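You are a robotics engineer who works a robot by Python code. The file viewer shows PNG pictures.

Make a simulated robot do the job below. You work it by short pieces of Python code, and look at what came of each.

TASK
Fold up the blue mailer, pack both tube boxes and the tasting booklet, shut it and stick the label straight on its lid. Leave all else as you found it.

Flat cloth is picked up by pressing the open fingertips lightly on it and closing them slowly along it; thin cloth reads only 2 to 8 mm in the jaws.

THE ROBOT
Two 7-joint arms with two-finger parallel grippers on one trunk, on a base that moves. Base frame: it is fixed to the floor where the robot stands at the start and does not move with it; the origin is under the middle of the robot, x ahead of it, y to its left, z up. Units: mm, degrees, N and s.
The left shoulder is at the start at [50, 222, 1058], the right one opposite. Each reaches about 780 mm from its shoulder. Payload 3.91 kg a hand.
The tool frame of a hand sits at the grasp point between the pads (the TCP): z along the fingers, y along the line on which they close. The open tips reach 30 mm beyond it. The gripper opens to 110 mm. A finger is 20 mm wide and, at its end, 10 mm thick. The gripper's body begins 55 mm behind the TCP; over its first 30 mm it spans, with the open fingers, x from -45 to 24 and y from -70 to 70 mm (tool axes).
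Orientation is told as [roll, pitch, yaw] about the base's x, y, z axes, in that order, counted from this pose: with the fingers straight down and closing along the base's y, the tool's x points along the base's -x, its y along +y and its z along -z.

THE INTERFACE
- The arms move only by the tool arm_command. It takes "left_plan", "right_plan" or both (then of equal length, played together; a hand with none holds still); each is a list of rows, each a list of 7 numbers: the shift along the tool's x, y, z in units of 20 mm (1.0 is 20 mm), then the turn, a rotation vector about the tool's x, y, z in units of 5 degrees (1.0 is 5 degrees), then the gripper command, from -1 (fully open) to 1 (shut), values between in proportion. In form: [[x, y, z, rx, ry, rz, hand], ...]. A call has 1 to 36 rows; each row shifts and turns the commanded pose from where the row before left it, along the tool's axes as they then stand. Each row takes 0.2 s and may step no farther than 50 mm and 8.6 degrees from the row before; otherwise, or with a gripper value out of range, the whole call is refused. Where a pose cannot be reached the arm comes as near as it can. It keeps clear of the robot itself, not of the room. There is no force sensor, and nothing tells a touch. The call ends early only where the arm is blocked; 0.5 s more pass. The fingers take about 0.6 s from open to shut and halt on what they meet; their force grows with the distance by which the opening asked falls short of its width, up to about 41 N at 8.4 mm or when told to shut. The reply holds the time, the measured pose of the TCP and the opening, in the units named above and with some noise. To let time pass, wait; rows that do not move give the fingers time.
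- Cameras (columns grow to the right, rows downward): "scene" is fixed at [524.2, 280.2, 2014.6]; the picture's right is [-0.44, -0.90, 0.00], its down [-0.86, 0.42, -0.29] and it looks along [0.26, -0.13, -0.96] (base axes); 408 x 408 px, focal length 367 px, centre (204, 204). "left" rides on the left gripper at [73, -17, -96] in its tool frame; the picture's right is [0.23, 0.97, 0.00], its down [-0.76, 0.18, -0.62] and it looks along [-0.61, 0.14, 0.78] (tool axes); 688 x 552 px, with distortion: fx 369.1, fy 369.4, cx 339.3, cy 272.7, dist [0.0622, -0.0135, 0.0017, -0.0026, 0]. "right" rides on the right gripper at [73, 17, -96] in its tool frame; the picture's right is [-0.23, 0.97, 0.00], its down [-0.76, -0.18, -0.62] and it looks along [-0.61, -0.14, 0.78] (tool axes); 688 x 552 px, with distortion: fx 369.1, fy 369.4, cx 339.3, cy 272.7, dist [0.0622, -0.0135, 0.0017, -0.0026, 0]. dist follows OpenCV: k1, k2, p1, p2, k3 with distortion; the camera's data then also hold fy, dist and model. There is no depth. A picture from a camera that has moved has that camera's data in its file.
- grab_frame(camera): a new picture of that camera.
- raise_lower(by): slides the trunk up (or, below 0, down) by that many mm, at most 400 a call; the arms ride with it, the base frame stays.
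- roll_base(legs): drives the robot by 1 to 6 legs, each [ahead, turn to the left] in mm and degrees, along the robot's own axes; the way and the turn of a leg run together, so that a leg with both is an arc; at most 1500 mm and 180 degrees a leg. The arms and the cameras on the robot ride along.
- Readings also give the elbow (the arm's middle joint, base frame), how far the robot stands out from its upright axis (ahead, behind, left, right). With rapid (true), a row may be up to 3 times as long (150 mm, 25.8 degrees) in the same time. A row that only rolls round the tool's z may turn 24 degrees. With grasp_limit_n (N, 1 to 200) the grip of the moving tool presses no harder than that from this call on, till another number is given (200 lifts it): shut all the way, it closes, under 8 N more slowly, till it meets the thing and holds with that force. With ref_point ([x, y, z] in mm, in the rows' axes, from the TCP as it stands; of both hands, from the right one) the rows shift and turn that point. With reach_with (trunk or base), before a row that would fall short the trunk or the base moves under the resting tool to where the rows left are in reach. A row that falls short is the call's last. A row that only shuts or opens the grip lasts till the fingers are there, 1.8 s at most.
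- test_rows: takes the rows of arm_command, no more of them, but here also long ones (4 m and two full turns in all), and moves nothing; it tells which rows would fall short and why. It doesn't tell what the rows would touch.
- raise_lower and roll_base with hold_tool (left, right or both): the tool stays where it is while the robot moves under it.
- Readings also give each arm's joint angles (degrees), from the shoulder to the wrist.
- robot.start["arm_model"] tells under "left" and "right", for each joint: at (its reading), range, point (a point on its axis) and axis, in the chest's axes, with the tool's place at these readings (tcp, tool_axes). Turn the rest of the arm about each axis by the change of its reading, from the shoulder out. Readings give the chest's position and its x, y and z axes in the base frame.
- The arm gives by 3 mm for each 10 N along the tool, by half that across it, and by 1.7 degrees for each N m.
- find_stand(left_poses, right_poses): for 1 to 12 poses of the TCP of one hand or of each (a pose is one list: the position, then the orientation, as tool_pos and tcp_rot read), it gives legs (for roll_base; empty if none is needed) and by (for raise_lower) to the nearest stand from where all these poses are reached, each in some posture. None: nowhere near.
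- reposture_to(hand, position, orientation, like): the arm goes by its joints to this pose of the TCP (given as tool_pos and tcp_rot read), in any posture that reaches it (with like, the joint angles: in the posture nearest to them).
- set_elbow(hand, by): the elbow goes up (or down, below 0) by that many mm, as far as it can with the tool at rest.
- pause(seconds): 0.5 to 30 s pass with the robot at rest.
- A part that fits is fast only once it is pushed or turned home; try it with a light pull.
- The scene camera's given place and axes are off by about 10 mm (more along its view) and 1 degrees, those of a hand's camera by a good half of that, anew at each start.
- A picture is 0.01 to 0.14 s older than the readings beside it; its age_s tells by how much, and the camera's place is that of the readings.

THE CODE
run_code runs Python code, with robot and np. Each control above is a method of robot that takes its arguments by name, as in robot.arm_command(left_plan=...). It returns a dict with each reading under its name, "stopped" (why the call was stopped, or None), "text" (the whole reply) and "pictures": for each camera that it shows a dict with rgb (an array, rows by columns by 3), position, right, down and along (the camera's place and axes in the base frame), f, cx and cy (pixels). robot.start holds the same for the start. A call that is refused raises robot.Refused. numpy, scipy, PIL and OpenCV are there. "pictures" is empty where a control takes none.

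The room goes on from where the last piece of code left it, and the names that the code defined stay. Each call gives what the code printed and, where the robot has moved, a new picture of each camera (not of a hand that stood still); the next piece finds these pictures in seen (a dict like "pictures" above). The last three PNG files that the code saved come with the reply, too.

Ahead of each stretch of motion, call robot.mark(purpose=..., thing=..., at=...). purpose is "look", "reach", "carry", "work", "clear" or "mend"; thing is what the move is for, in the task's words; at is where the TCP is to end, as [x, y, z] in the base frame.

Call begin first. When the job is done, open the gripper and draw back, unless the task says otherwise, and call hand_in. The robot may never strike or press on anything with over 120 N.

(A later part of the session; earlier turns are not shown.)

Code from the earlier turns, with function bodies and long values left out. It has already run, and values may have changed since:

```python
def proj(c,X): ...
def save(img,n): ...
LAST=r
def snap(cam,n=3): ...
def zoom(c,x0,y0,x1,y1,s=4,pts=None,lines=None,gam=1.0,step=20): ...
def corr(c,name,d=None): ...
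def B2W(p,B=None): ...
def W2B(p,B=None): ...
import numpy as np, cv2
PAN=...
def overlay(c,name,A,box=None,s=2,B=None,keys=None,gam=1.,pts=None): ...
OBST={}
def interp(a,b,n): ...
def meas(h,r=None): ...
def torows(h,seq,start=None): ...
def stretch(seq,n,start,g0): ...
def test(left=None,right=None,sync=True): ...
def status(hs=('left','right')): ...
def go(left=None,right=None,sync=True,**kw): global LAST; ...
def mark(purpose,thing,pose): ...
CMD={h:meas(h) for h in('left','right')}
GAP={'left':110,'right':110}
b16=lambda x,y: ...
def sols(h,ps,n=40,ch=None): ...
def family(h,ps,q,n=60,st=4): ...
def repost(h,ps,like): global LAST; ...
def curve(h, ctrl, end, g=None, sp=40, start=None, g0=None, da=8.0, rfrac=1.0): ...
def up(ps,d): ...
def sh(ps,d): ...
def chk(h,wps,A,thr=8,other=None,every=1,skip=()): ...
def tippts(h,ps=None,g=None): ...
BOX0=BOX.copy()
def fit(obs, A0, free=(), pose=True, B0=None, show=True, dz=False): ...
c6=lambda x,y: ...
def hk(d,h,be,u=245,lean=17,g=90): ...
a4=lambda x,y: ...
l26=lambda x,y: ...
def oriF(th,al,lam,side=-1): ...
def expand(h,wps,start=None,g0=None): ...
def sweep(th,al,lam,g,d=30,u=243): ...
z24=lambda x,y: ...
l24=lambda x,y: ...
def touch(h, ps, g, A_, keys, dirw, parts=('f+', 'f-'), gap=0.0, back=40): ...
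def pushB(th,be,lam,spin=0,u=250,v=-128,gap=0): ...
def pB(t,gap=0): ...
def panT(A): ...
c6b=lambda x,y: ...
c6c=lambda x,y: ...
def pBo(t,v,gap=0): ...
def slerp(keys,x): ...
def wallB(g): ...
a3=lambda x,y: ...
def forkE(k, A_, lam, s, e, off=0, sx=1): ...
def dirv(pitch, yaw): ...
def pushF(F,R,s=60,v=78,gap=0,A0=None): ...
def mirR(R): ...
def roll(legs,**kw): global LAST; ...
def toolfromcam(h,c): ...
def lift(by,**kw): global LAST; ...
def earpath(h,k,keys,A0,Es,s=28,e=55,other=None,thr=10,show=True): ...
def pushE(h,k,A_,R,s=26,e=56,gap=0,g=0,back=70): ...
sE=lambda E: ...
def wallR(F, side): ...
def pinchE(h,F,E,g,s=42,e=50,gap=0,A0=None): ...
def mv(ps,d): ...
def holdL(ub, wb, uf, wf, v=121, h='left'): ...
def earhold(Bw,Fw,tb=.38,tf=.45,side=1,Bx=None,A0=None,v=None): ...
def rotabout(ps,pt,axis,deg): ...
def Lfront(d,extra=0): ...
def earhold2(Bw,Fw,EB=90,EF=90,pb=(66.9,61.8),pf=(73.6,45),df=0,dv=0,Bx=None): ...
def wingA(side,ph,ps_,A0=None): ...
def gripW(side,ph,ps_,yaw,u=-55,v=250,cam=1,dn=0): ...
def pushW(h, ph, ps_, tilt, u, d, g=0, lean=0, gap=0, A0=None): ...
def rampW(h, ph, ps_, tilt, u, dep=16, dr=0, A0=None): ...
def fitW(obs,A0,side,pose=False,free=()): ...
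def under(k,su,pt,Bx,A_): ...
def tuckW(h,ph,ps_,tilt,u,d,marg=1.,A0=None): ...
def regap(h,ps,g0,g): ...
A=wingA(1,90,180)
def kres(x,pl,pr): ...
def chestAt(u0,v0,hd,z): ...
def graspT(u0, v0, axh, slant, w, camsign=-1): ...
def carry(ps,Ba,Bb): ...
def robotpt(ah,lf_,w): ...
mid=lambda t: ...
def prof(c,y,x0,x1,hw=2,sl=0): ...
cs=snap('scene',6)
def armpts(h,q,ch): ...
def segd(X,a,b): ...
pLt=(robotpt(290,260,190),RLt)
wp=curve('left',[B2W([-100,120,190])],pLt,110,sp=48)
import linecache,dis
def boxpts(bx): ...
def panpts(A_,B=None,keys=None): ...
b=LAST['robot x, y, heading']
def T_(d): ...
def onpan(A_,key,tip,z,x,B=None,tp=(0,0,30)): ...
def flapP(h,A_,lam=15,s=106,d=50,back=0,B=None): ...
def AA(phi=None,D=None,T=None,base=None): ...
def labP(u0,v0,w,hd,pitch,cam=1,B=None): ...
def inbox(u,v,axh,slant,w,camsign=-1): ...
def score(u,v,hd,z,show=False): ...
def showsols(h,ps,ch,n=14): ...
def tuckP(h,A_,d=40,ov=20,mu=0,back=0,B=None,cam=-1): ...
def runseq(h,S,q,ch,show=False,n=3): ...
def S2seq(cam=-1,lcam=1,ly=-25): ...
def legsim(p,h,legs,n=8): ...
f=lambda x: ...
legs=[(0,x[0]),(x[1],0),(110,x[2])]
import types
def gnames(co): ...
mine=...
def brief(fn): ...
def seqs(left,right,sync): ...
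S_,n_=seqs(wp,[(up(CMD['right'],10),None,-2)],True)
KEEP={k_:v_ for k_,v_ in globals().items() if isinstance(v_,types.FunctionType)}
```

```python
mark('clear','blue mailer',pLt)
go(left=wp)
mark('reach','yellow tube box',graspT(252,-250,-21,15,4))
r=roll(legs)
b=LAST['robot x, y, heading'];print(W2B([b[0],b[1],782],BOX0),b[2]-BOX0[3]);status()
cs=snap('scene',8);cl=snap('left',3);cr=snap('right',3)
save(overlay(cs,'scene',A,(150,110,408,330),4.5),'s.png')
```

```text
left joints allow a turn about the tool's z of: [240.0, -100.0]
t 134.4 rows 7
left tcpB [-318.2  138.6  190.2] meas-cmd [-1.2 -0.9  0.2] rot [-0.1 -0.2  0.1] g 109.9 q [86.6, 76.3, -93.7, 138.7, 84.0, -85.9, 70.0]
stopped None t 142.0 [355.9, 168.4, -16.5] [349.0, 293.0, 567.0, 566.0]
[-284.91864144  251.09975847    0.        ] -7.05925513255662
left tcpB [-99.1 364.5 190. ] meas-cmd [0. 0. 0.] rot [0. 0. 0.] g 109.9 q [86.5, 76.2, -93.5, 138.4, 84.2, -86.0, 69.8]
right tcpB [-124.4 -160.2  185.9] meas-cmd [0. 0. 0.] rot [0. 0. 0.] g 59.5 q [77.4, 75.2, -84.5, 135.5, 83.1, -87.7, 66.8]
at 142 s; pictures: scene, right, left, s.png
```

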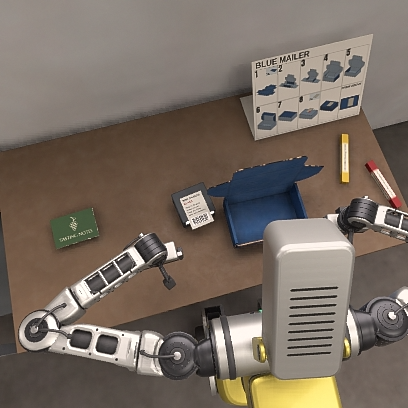

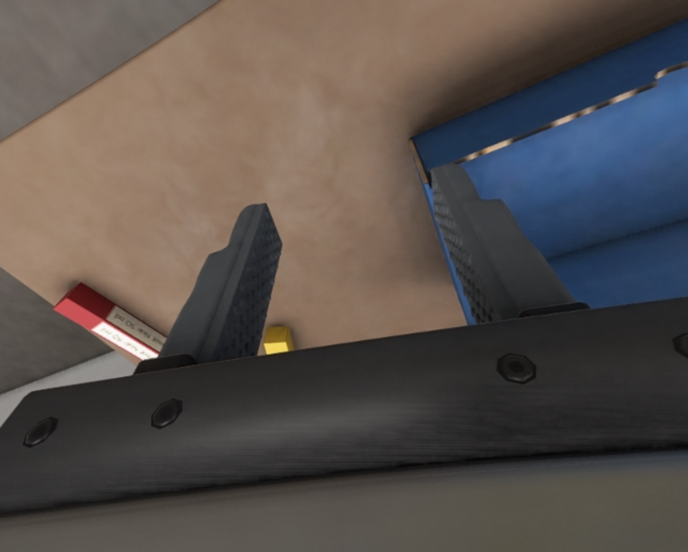

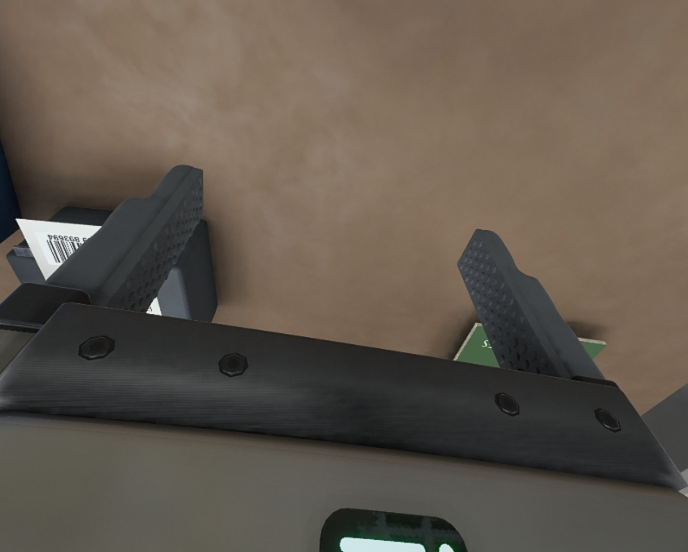

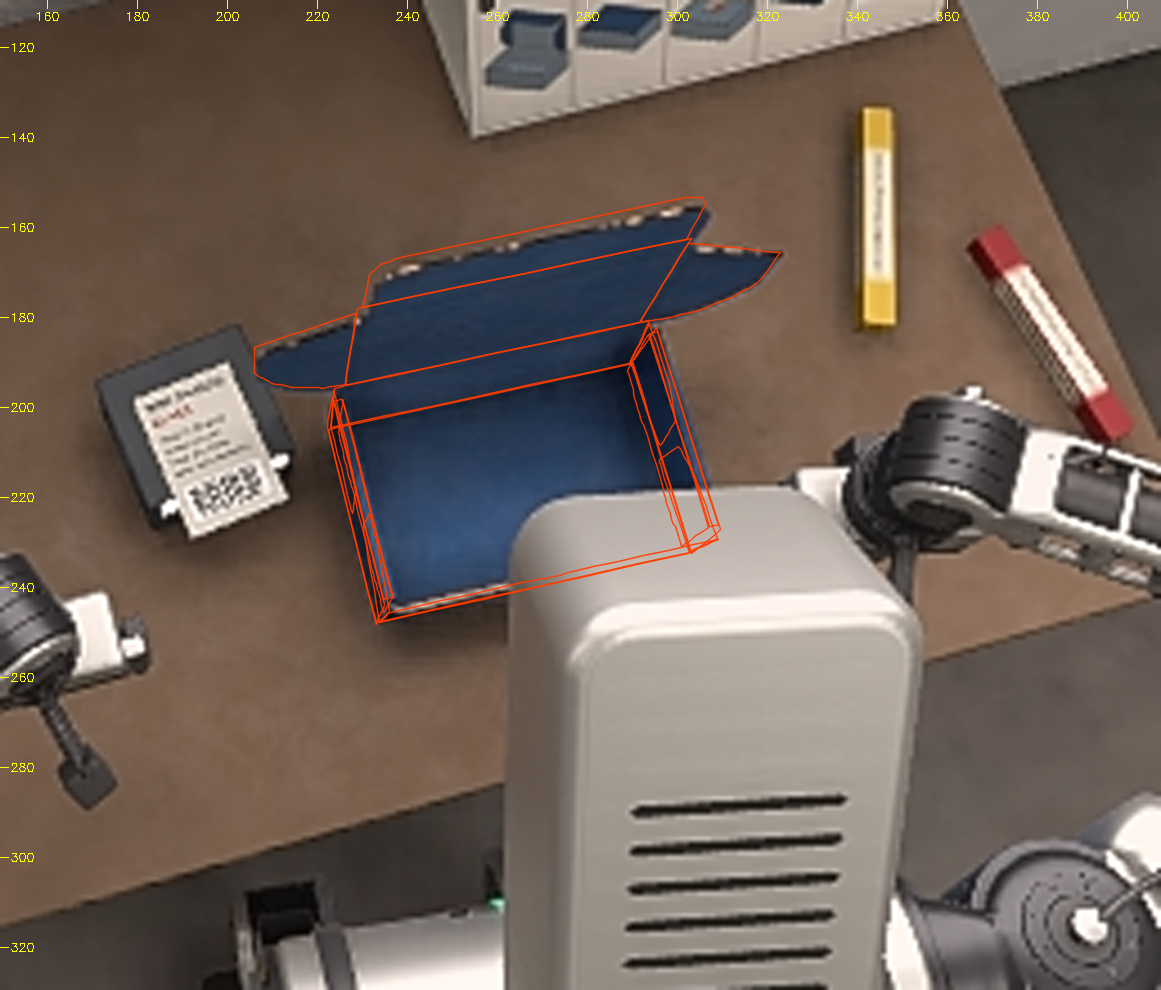

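```python
cr_a=cr;cl_lab5=cl
gY=graspT(252,-250,-21,15,4)
def back(ps,d): return (ps[0]-ps[1][:,2]*d,ps[1])
pre=back(gY,65)
wp=curve('right',[B2W([120,-220,185],BOX0)],pre,56,sp=48)
chk('right',wp,A,thr=25);test(right=wp)
save(overlay(cr,'right',A,(0,0,688,552),1.6,gam=.7),'r.png')
print(OBST['yel'].shape if hasattr(OBST['yel'],'shape') else OBST['yel'])
```

```text
8 rows: every row is in reach
(584, 3)
at 142 s; pictures: scene, r.png
```

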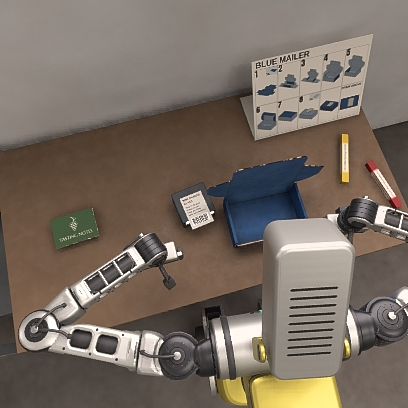

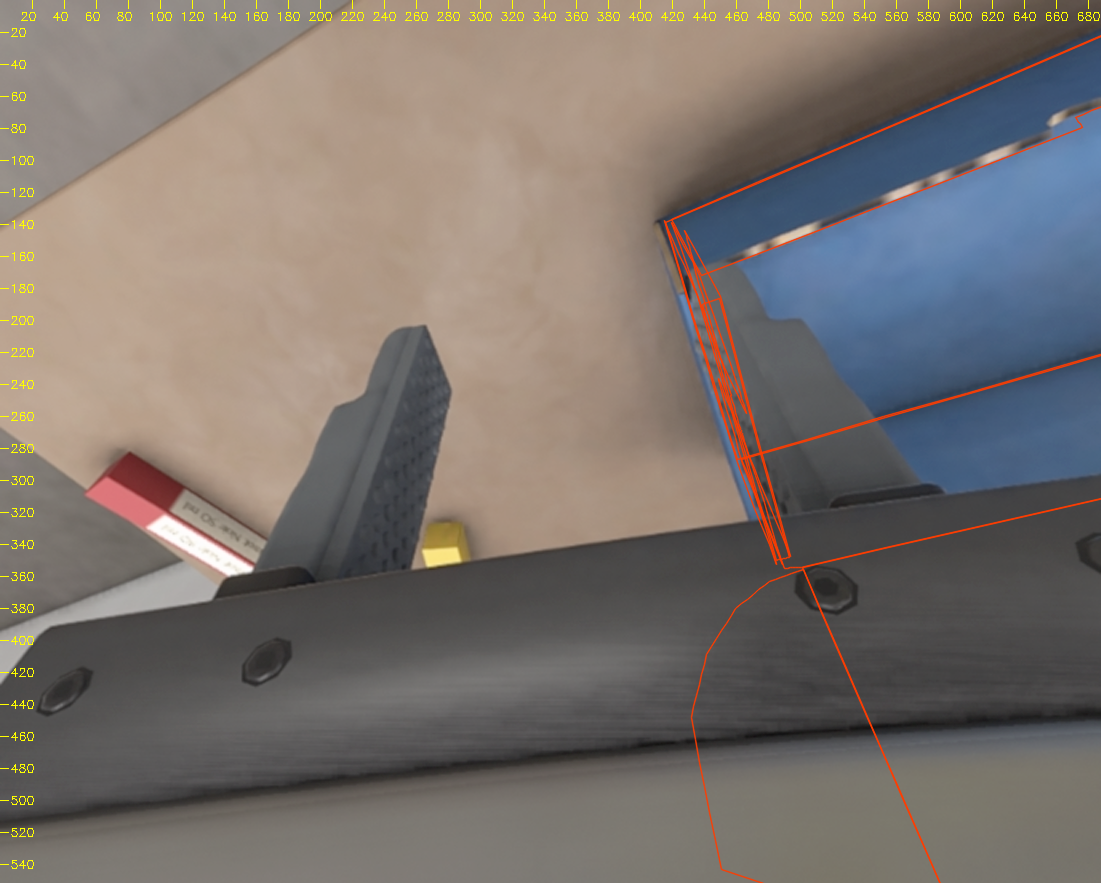

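```python
mark('reach','yellow tube box',gY)
go(right=wp)
cr=snap('right',4);cs=snap('scene',6);cr_y=cr
def tubeL(u0,v0,hd,Ln=190,Wd=24,w0=-2,B=None):
    B=BOX0 if B is None else B
    a=np.array([np.cos(np.radians(hd)),np.sin(np.radians(hd)),0]);n_=np.array([-a[1],a[0],0]);c_=np.array([u0,v0,0.])
    C=lambda i,j,k:B2W(c_+a*i*Ln/2+n_*j*Wd/2+[0,0,w0+k*Wd],B)
    return [[C(-1,-1,k),C(-1,1,k),C(1,1,k),C(1,-1,k),C(-1,-1,k)] for k in(0,1)]+[[C(i,j,0),C(i,j,1)] for i in(-1,1) for j in(-1,1)]
def dense(Lw,n=10): return np.vstack([np.linspace(a_,b_,n) for a_,b_ in zip(Lw[:-1],Lw[1:])])
def drawW(c,name,Ls,box=(0,0,688,552),s=1.7,gam=1.,pts=None):
    cc_=corr(c,name);return zoom(c,*box,s,lines=[proj(cc_,dense(np.array(l_))) for l_ in Ls],gam=gam,pts=None if pts is None else proj(cc_,pts))
save(drawW(cr,'right',tubeL(252,-250,-21)+tubeL(120,-346,9),pts=tippts('right')),'r.png')
```

```text
right joints allow a turn about the tool's z of: [150.0, -190.0]
t 144.6 rows 8
right tcpB [ 128.4 -344.    94.9] meas-cmd [-0.7 -1.1 -0.9] rot [-0.1  0.  -0.2] g 56.7 q [71.4, 51.8, -84.0, 60.9, 77.6, -63.2, 25.7]
at 145 s; pictures: scene, right, r.png
```

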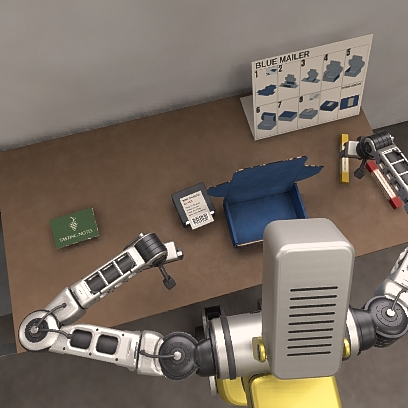

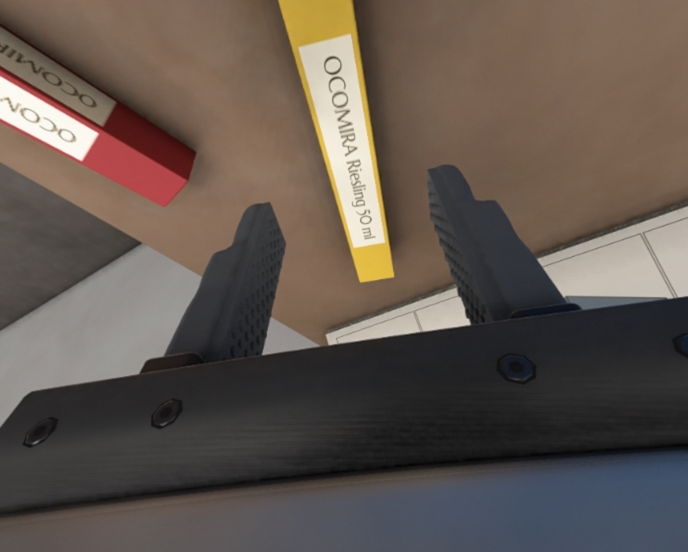

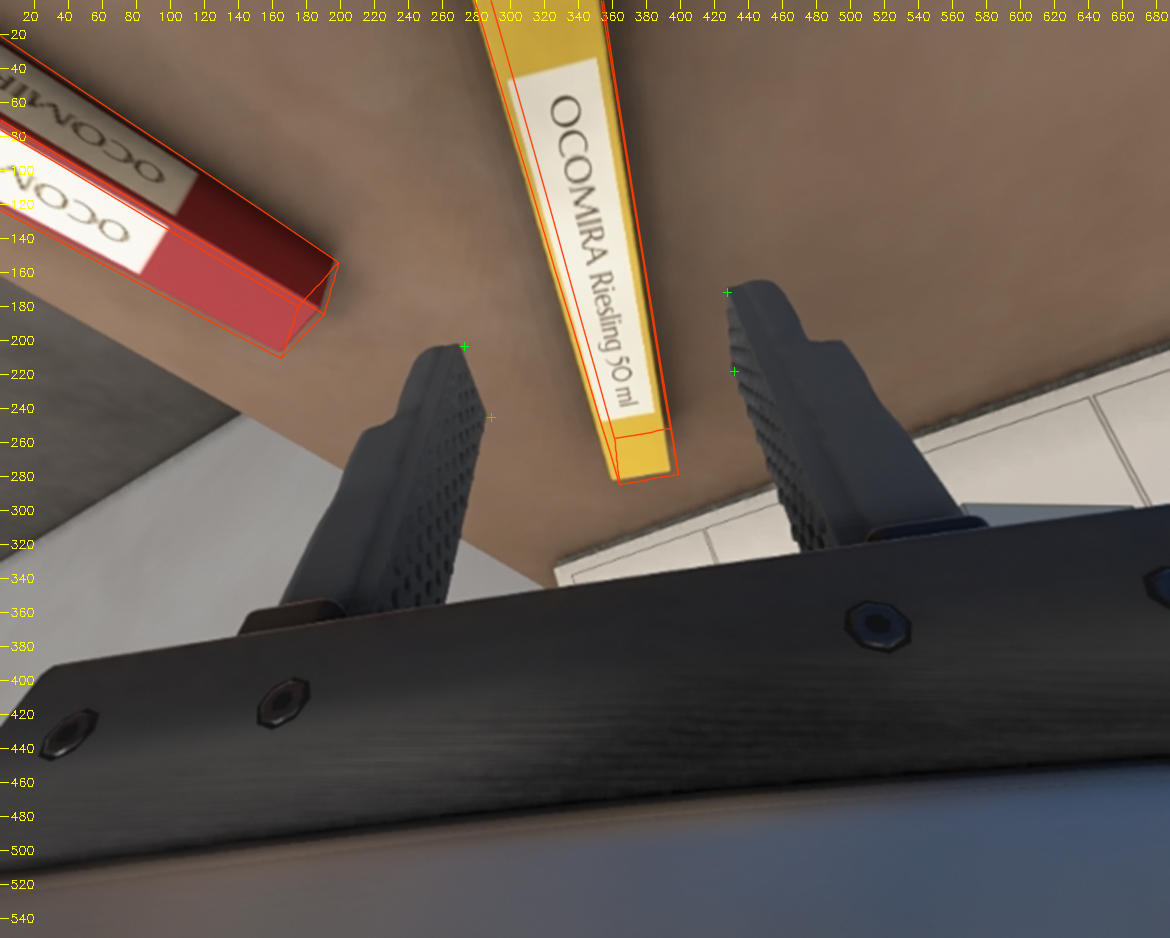

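```python
gY=graspT(250.5,-250.5,-21.3,15,4.5)
go(right=[(back(gY,20),50,-1),(gY,46,-1)])
go(right=[(None,0,-1)],grasp_limit_n=18)
cr=snap('right',3);save(drawW(cr,'right',tubeL(250.5,-250.5,-21.3),pts=tippts('right')),'r.png')
from scipy.spatial import cKDTree
def heldpts(ps,u0,v0,hd,Ln=190,Wd=24,Ht=24,w0=-2):
    a=np.array([np.cos(np.radians(hd)),np.sin(np.radians(hd)),0]);n_=np.array([-a[1],a[0],0])
    Q=boxpts([((-Ln/2,-Wd/2,0),(Ln/2,Wd/2,Ht))]);Xw=B2W(np.array([u0,v0,w0])+Q[:,:1]*a+Q[:,1:2]*n_+Q[:,2:]*[0,0,1],BOX0)
    return (Xw-ps[0])@ps[1]
def chkheld(h,wps,HP,A_,obs=(),thr=25,sub=2):
    tr={k:cKDTree(panpts(A_,keys=[k])) for k in PAN if k[0]!='E'};tr.update({k:cKDTree(OBST[k]) for k in obs})
    prev=CMD[h]
    for i,(ps,g) in enumerate(expand(h,wps)):
        o={}
        for pp in interp(prev,ps,sub):
            Xw=HP@pp[1].T+pp[0]
            for k,t_ in tr.items():
                d_=t_.query(Xw)[0].min()
                if d_<thr:o[k]=min(o.get(k,99),round(d_))
        prev=ps
        if o: print('  held',i,W2B(ps[0]).round(),o)
HP=heldpts(gY,250.5,-250.5,-21.3)
plY=inbox(6,0,90,15,6.5)
abv=up(plY,108)
wp=[(up(gY,35),None,-1)]+curve('right',[B2W([130,-340,150]),B2W([-40,-260,160]),B2W([-10,-90,150])],abv,sp=42,start=up(gY,35),rfrac=.9)
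chk('right',wp,A,thr=20,skip=('yel',));chkheld('right',wp,HP,A,obs=('red','card'));test(right=wp)
```

```text
right joints allow a turn about the tool's z of: [150.0, -190.0]
t 145.5 rows 2
right tcpB [ 141.3 -349.7   31.3] meas-cmd [-2.4 -1.1 -2.2] rot [0.  0.1 0.1] g 45.6 q [65.4, 42.3, -82.4, 43.6, 79.5, -56.4, 17.3]
right joints allow a turn about the tool's z of: [150.0, -190.0]
t 147.0 rows 1
right tcpB [ 141.5 -349.4   31.3] meas-cmd [-2.2 -0.7 -2.2] rot [ 0.   0.1 -0.1] g 23.9 q [65.4, 42.3, -82.3, 43.7, 79.2, -56.4, 17.7]
  right 10 {'body:Dr': 13.1}
  right 11 {'body:Dr': 18.4}
  held 7 [  31. -240.  147.] {'Dr': 15}
  held 8 [  19. -217.  149.] {'Dr': 1, 'lid': 25}
  held 9 [  10. -192.  150.] {'lid': 7, 'Dr': 2}
  held 10 [   3. -166.  151.] {'lid': 10, 'Dr': 14}
17 rows: every row is in reach
at 147 s; pictures: scene, right, r.png
```

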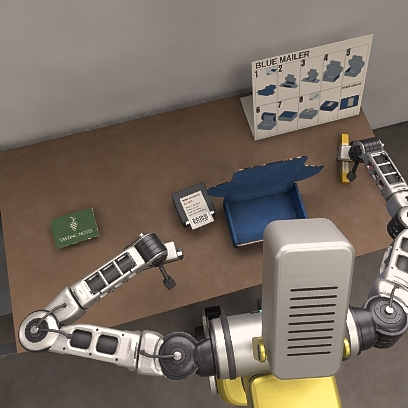

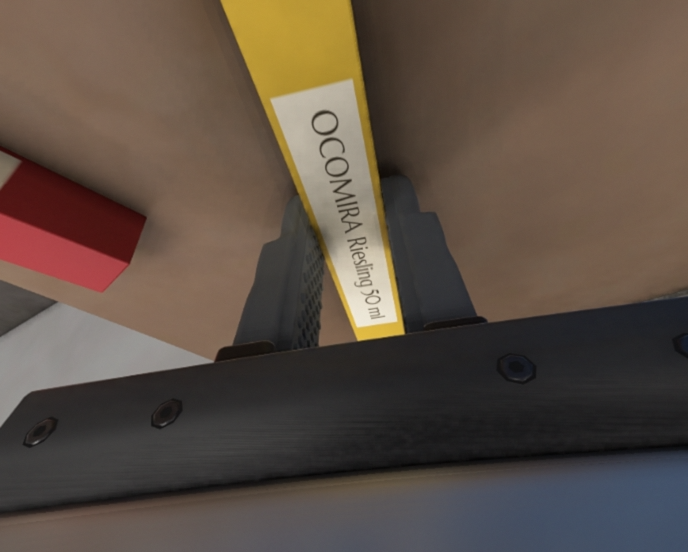

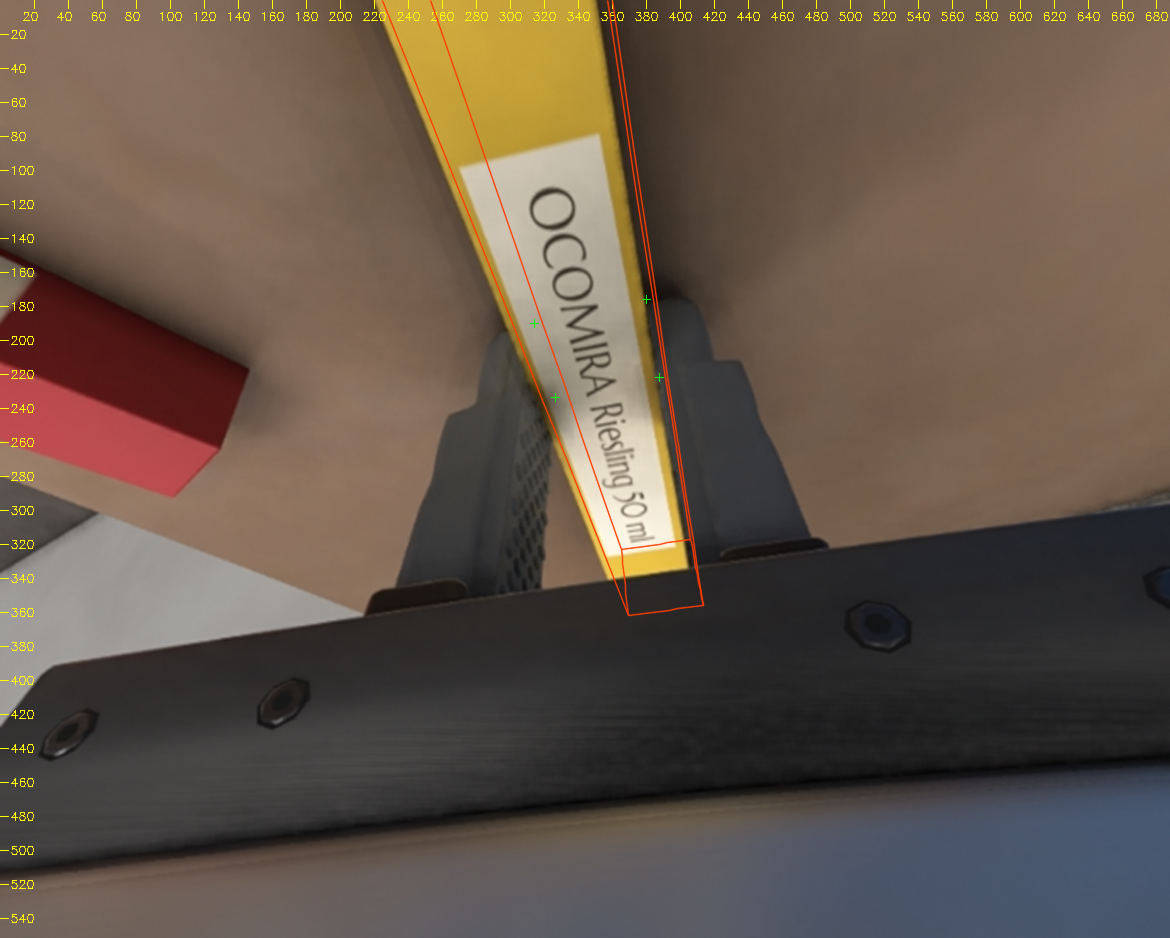

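```python
gYm=meas('right');HP=heldpts(gYm,250.5,-250.5,-21.3)
plY=inbox(5,0,90,15,5.5);abv=up(plY,108)
wp=[(up(gY,35),None,-1)]+curve('right',[B2W([100,-350,150]),B2W([-120,-330,160]),B2W([-60,-90,150])],abv,sp=45,start=up(gY,35),rfrac=.88)
chk('right',wp,A,thr=20,skip=('yel',));chkheld('right',wp,HP,A,obs=('red','card'),thr=30);test(right=wp)
```

```text
held 7 [ -20. -266.  147.] {'Dr': 24}
  held 8 [ -34. -239.  149.] {'Dr': 21}
17 rows: every row is in reach
at 147 s; pictures: scene
```

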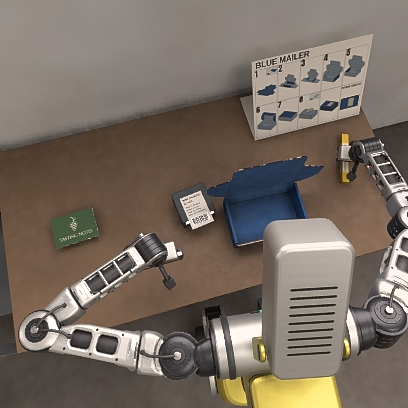

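```python
mark('carry','yellow tube box',plY)
go(right=wp)
cr=snap('right',4);cs=snap('scene',6);cr_b=cr
save(overlay(cr,'right',A,(0,0,688,552),1.7,gam=.7),'r.png');save(overlay(cs,'scene',A,(190,130,350,270),6),'s.png')
```

```text
right joints allow a turn about the tool's z of: [200.0, -140.0]
t 151.5 rows 17
right tcpB [  5.   -8.6 142.3] meas-cmd [-0.  -0.8 -0.2] rot [0.1 0.3 0. ] g 23.3 q [73.8, 40.9, -85.2, 104.7, 84.8, -74.6, -31.5]
at 152 s; pictures: scene, right, r.png, s.png
```

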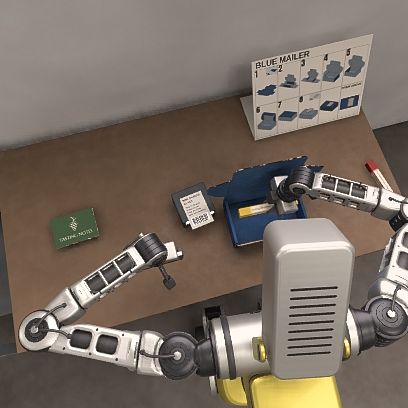

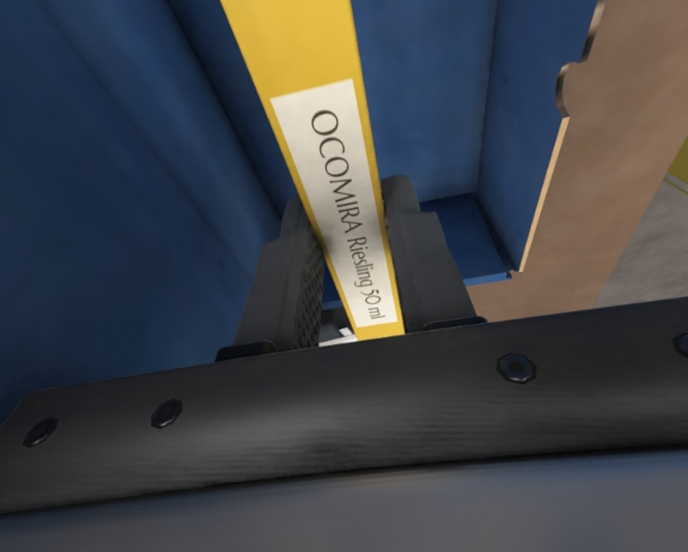

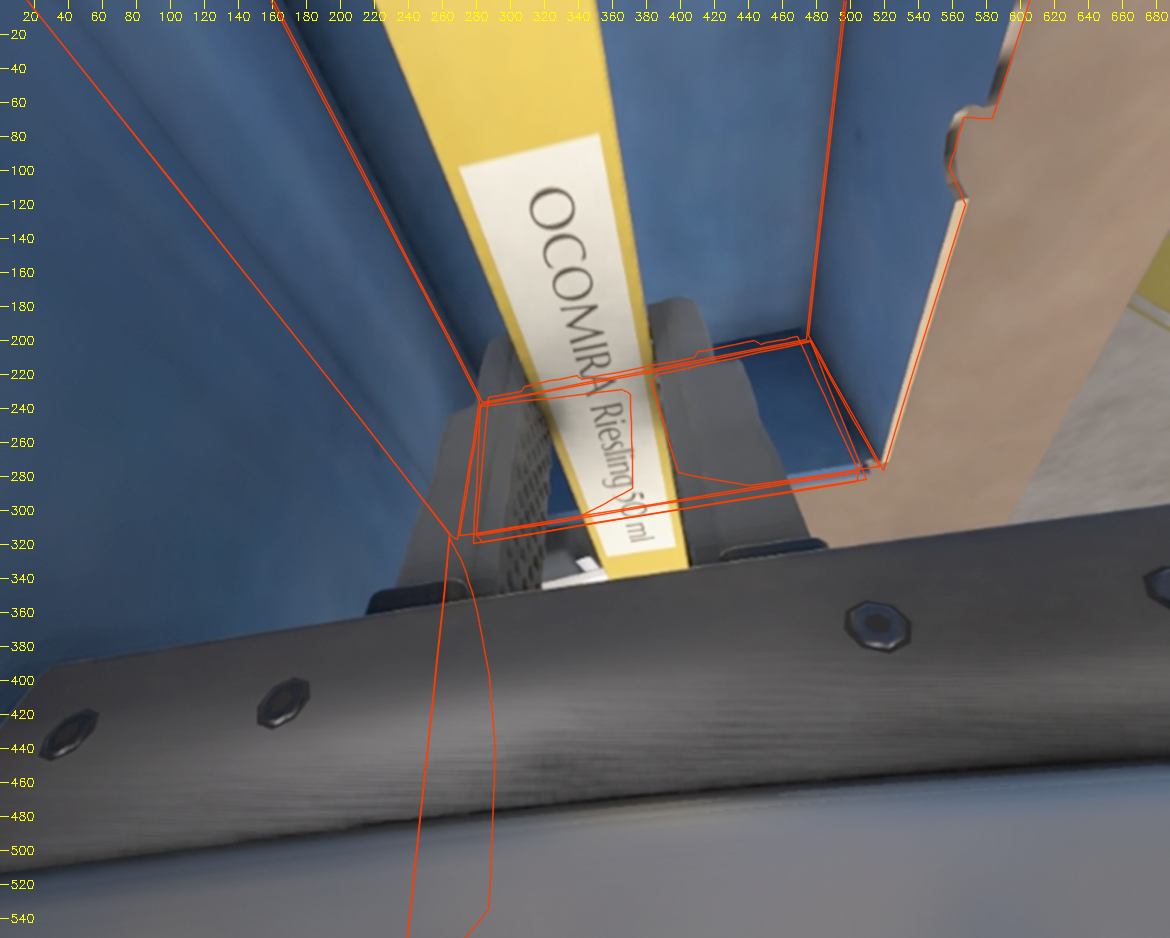

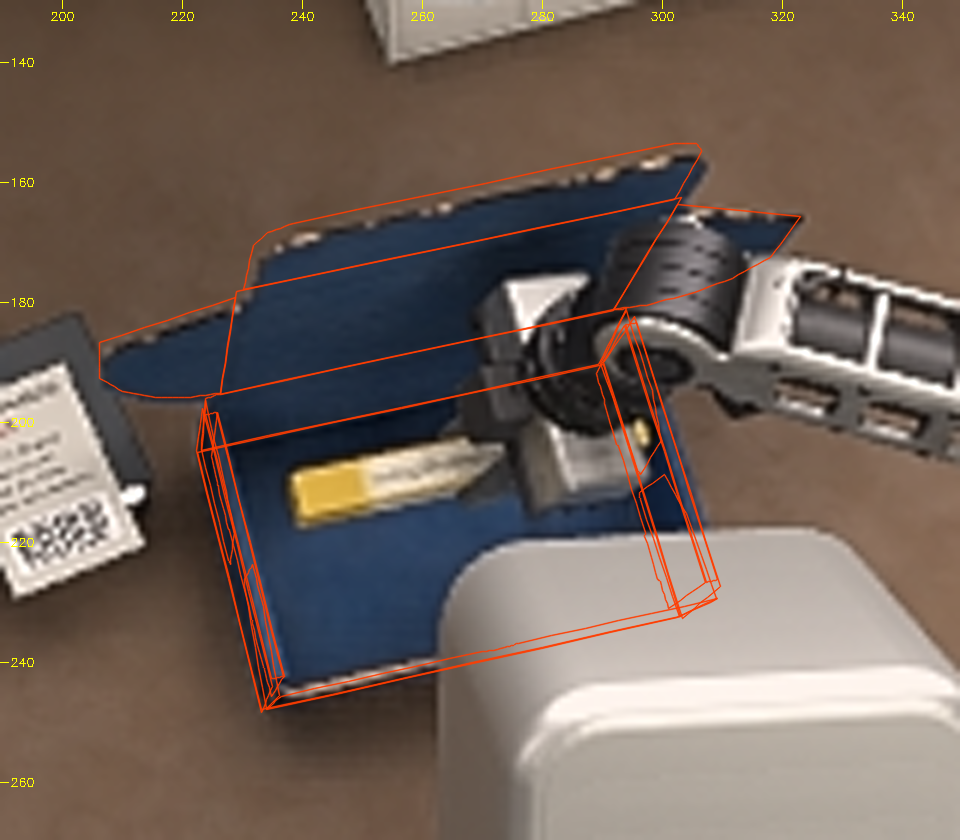

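```python
plY=inbox(5,-3,90,15,5.0)
dn=[(up(plY,62),None,-1),(up(plY,22),None,-1),(up(plY,5),None,-1),(plY,None,-1)]
chk('right',dn,A,thr=12,skip=('base',));chkheld('right',dn,HP,A,thr=14)
gR=graspT(120,-346,9,0,5);preR=up(gR,60)
out=[(up(plY,45),42,-1)]+curve('right',[B2W([-10,-12,175]),B2W([-30,-150,175]),B2W([20,-420,170])],preR,50,sp=48,start=up(plY,45),g0=42)
sv=CMD['right'],GAP['right'];CMD['right'],GAP['right']=plY,42;chk('right',out,A,thr=22,skip=('base',));CMD['right'],GAP['right']=sv
test(right=dn+out)
```

```text
right 2 {'f+:table': 9.4, 'f-:table': 9.4, 'cam:Or': 8.7, 'cam:Sr': 8.3, 'cam:Ir': 10.6}
  right 3 {'f+:table': 4.4, 'f-:table': 4.4, 'cam:EFr': 7.2, 'cam:Or': 3.8, 'cam:Sr': 3.5, 'cam:Ir': 5.7}
  held 2 [  5. -11.  39.] {'base': 7}
  held 3 [  5. -11.  34.] {'base': 2}
  right 0 {'body:lid': 21.4}
  right 4 {'body:Dr': 20.1}
16 rows: every row is in reach
at 152 s; pictures: scene
```

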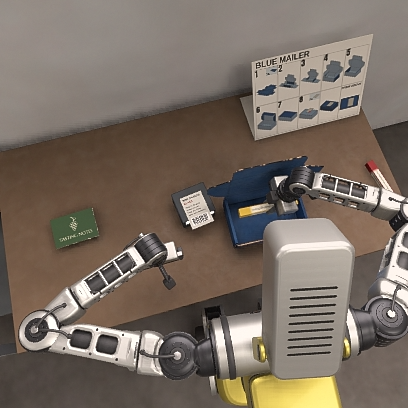

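```python
mark('carry','yellow tube box',plY)
ok=go(right=dn)
if ok:
    mark('clear','yellow tube box',out[0][0])
    ok=go(right=[(None,42,-1),out[0]])
if ok:
    cr_c=snap('right',3)
    mark('reach','red tube box',gR)
    go(right=out[1:])
cr=snap('right',4);cs=snap('scene',6)
save(drawW(cr,'right',tubeL(120,-346,9),pts=tippts('right')),'r.png');save(overlay(cs,'scene',A,(190,130,350,270),6),'s.png');save(overlay(cr_c,'right',A,(0,0,688,552),1.7,gam=.7),'r2.png')
```

```text
right joints allow a turn about the tool's z of: [210.0, -130.0]
t 152.6 rows 4
right tcpB [  4.  -11.7  34.4] meas-cmd [-1.  -0.9  0.4] rot [ 0.   0.2 -0. ] g 23.3 q [63.6, 37.5, -90.9, 94.8, 76.6, -63.1, -36.8]
right joints allow a turn about the tool's z of: [210.0, -130.0]
t 153.7 rows 2
right tcpB [  3.7 -13.1  80.1] meas-cmd [-1.3 -2.3  1.1] rot [ 0.   0.1 -0. ] g 42.7 q [67.4, 39.7, -88.4, 100.1, 79.1, -68.0, -34.5]
right joints allow a turn about the tool's z of: [200.0, -140.0]
t 157.0 rows 11
right tcpB [  24.2 -452.9   94.8] meas-cmd [-1.5  0.4 -0.2] rot [-0.1  0.4 -0.1] g 50.6 q [69.4, 60.8, -82.5, 50.2, 89.0, -75.8, -27.0]
at 157 s; pictures: scene, right, r.png, s.png, r2.png
```

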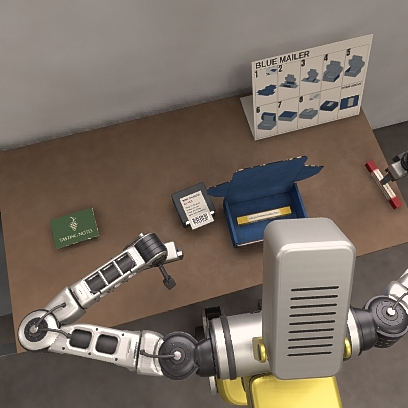

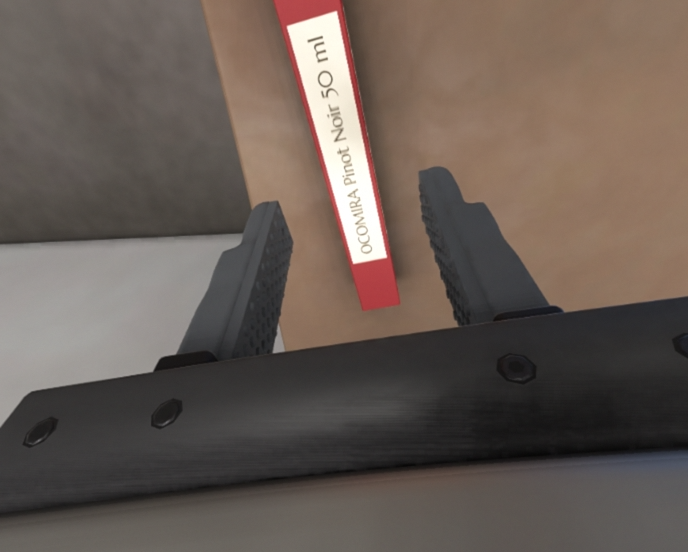

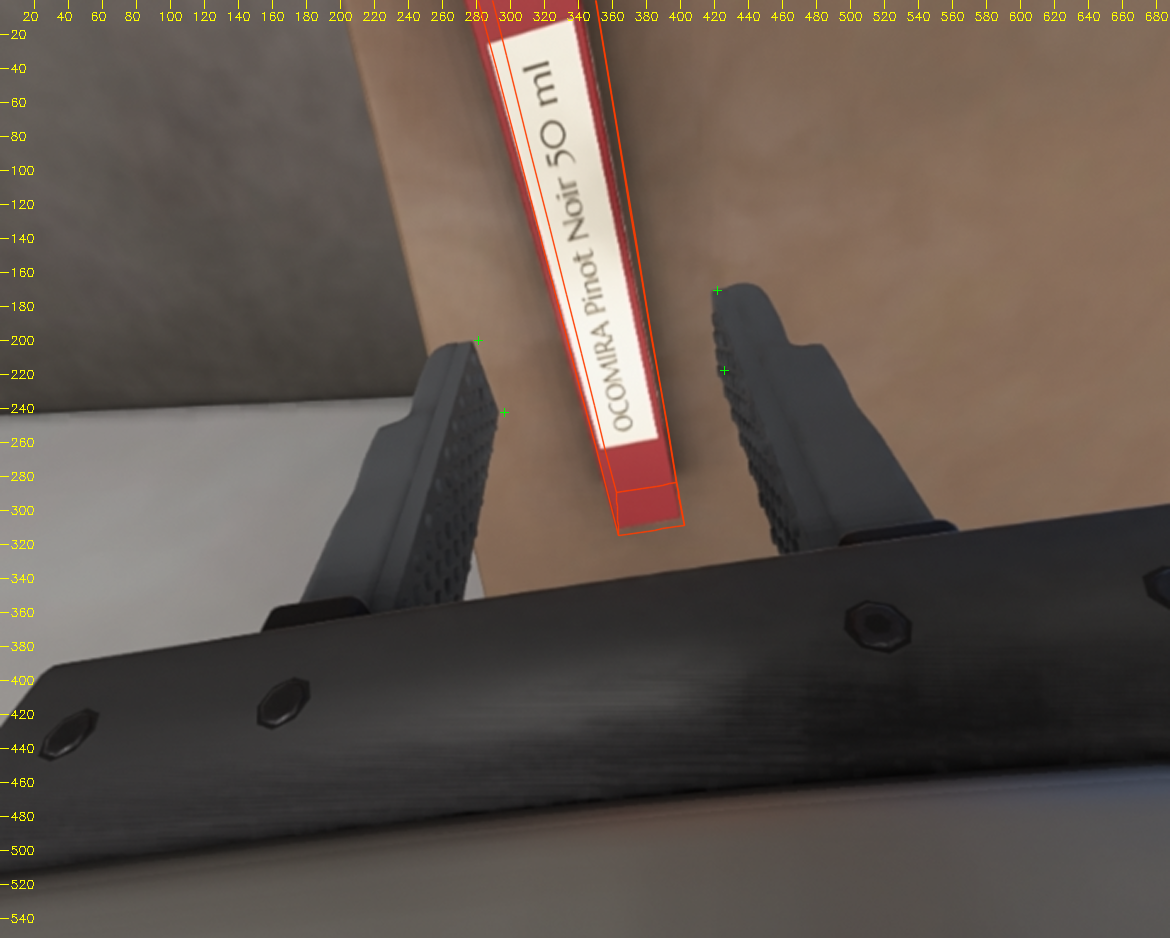

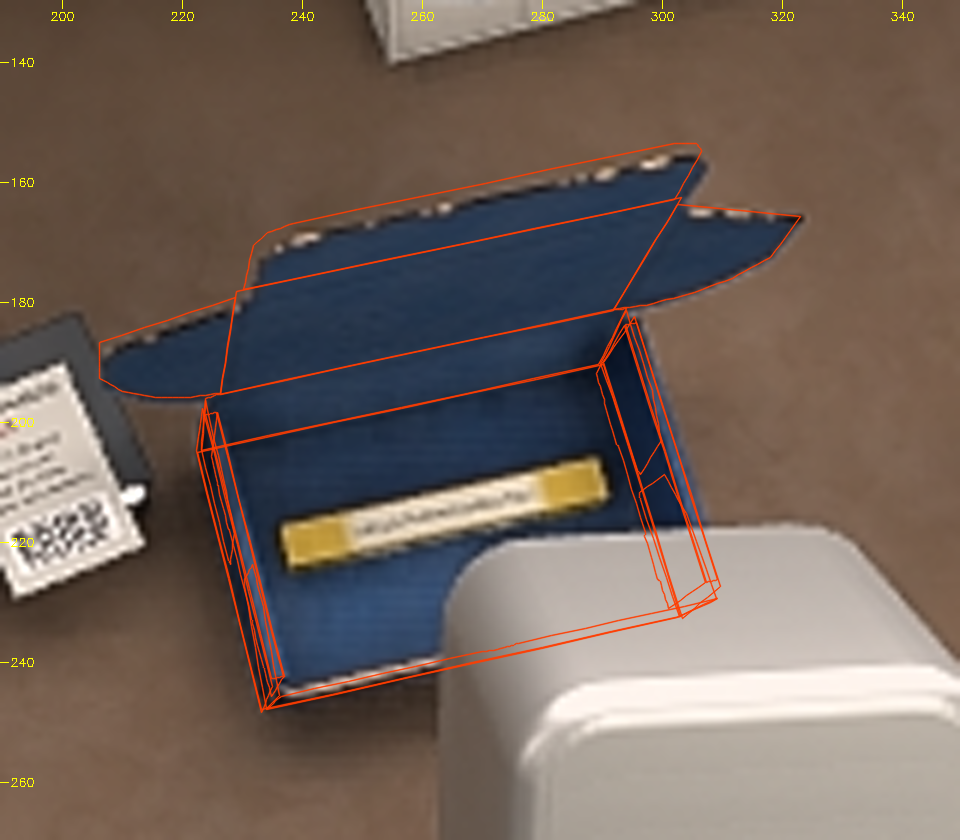

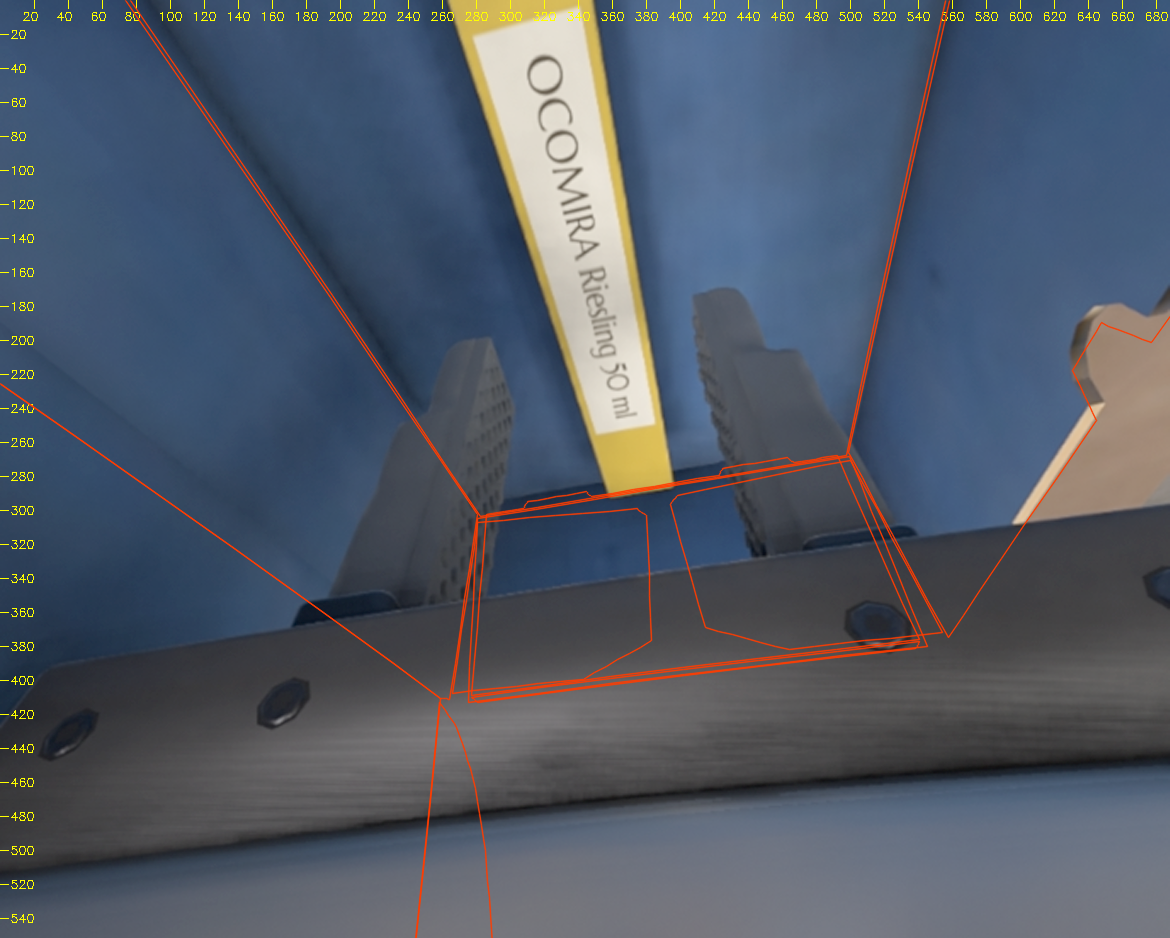

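```python
gR=graspT(117,-347,9.6,0,5.5)
go(right=[(up(gR,18),46,-1),(gR,43,-1)])
go(right=[(None,0,-1)],grasp_limit_n=18)
cr=snap('right',3);save(drawW(cr,'right',tubeL(116.5,-347,9.6),pts=tippts('right')),'r.png')
OBST['yel']=B2W(boxpts([((-7.5,-96,0),(16.5,94,24))]))
gRm=meas('right');HP=heldpts(gRm,116.5,-347,9.6);wR=W2B(gRm[0])[2]-30
plR=inbox(-41,-2,90,0,wR+2.5)
wp=[(up(gR,35),None,-1)]+curve('right',[B2W([0,-420,160]),B2W([-50,-220,165]),B2W([-41,-30,165])],up(plR,100),sp=46,start=up(gR,35),rfrac=.85)
dn=[(up(plR,58),None,-1),(up(plR,22),None,-1),(up(plR,5),None,-1),(plR,None,-1)]
chk('right',wp+dn,A,thr=12,skip=('red','base'));chkheld('right',wp+dn,HP,A,obs=('yel',),thr=22);test(right=wp+dn)
```

```text
right joints allow a turn about the tool's z of: [200.0, -140.0]
t 158.4 rows 2
right tcpB [  21.2 -453.2   34. ] meas-cmd [-1.6  1.2 -1.5] rot [-0.   0.1 -0.2] g 44.2 q [62.2, 55.4, -81.2, 41.3, 90.5, -69.0, -31.8]
right joints allow a turn about the tool's z of: [200.0, -140.0]
t 160.0 rows 1
right tcpB [  21.  -453.4   34.2] meas-cmd [-1.8  1.1 -1.3] rot [-0.   0.1 -0.2] g 23.6 q [62.2, 55.6, -81.2, 41.6, 90.5, -69.0, -31.7]
  right 16 {'f+:table': 8.7, 'f-:table': 8.7}
  held 14 [-41.  -2.  59.] {'yel': 20}
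  held 15 [-41.  -2.  42.] {'base': 6, 'yel': 20}
  held 16 [-41.  -2.  37.] {'base': 1, 'yel': 20}
17 rows: every row is in reach
at 160 s; pictures: scene, right, r.png
```

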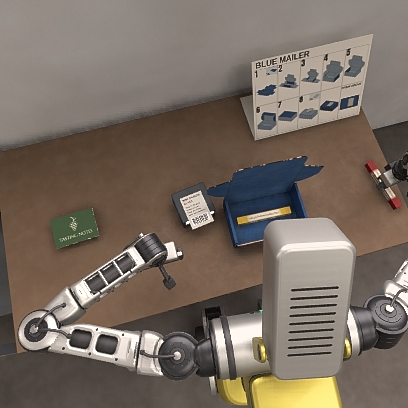

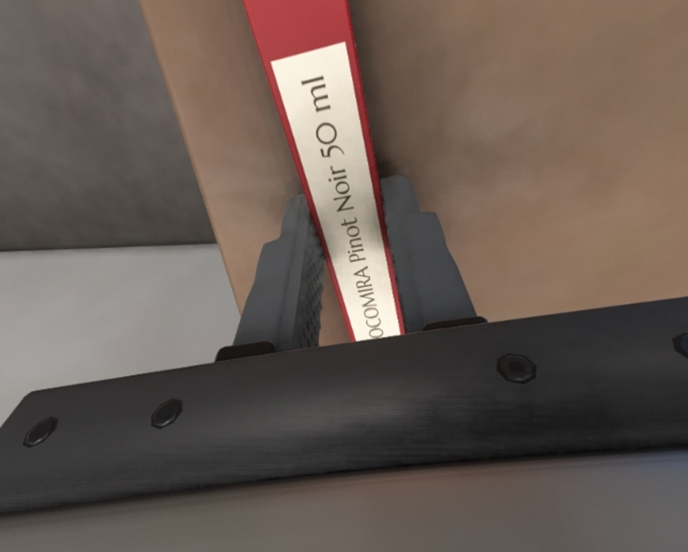

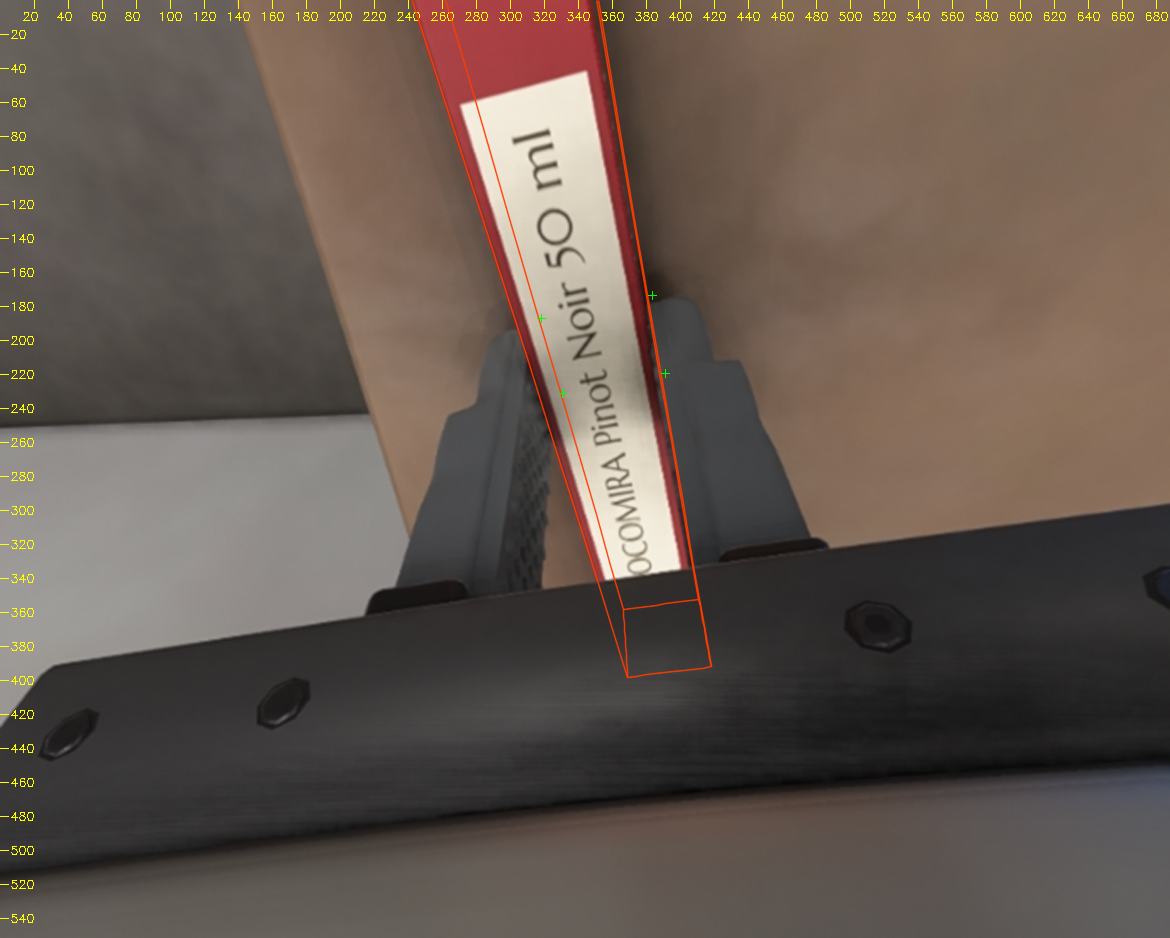

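```python
waitR=sh(flapP('right',AA(0,0),back=70),(-15,-15,0))
out=[(up(plR,48),35,-1)]+curve('right',[B2W([-41,-5,200]),B2W([-30,-110,280])],waitR,36,sp=48,start=up(plR,48),g0=35)
sv=CMD['right'],GAP['right'];CMD['right'],GAP['right']=plR,35;chk('right',out,A,thr=22,skip=('base','red'));CMD['right'],GAP['right']=sv
test(right=wp+dn+out)
mark('carry','red tube box',plR)
ok=go(right=wp+dn)
cr=snap('right',3);cs=snap('scene',6)
save(overlay(cr,'right',A,(0,0,688,552),1.7,gam=.7),'r2.png')
```

```text
right 0 {'f+:F': 13.4}
26 rows: every row is in reach
right joints allow a turn about the tool's z of: [240.0, -160.0]
t 163.7 rows 17
right tcpB [-40.6  -1.9  37.4] meas-cmd [0.4 0.1 0.7] rot [0.1 0.1 0. ] g 23.6 q [65.8, 32.7, -96.2, 104.1, 65.1, -76.9, -18.6]
at 164 s; pictures: scene, right, r2.png
```

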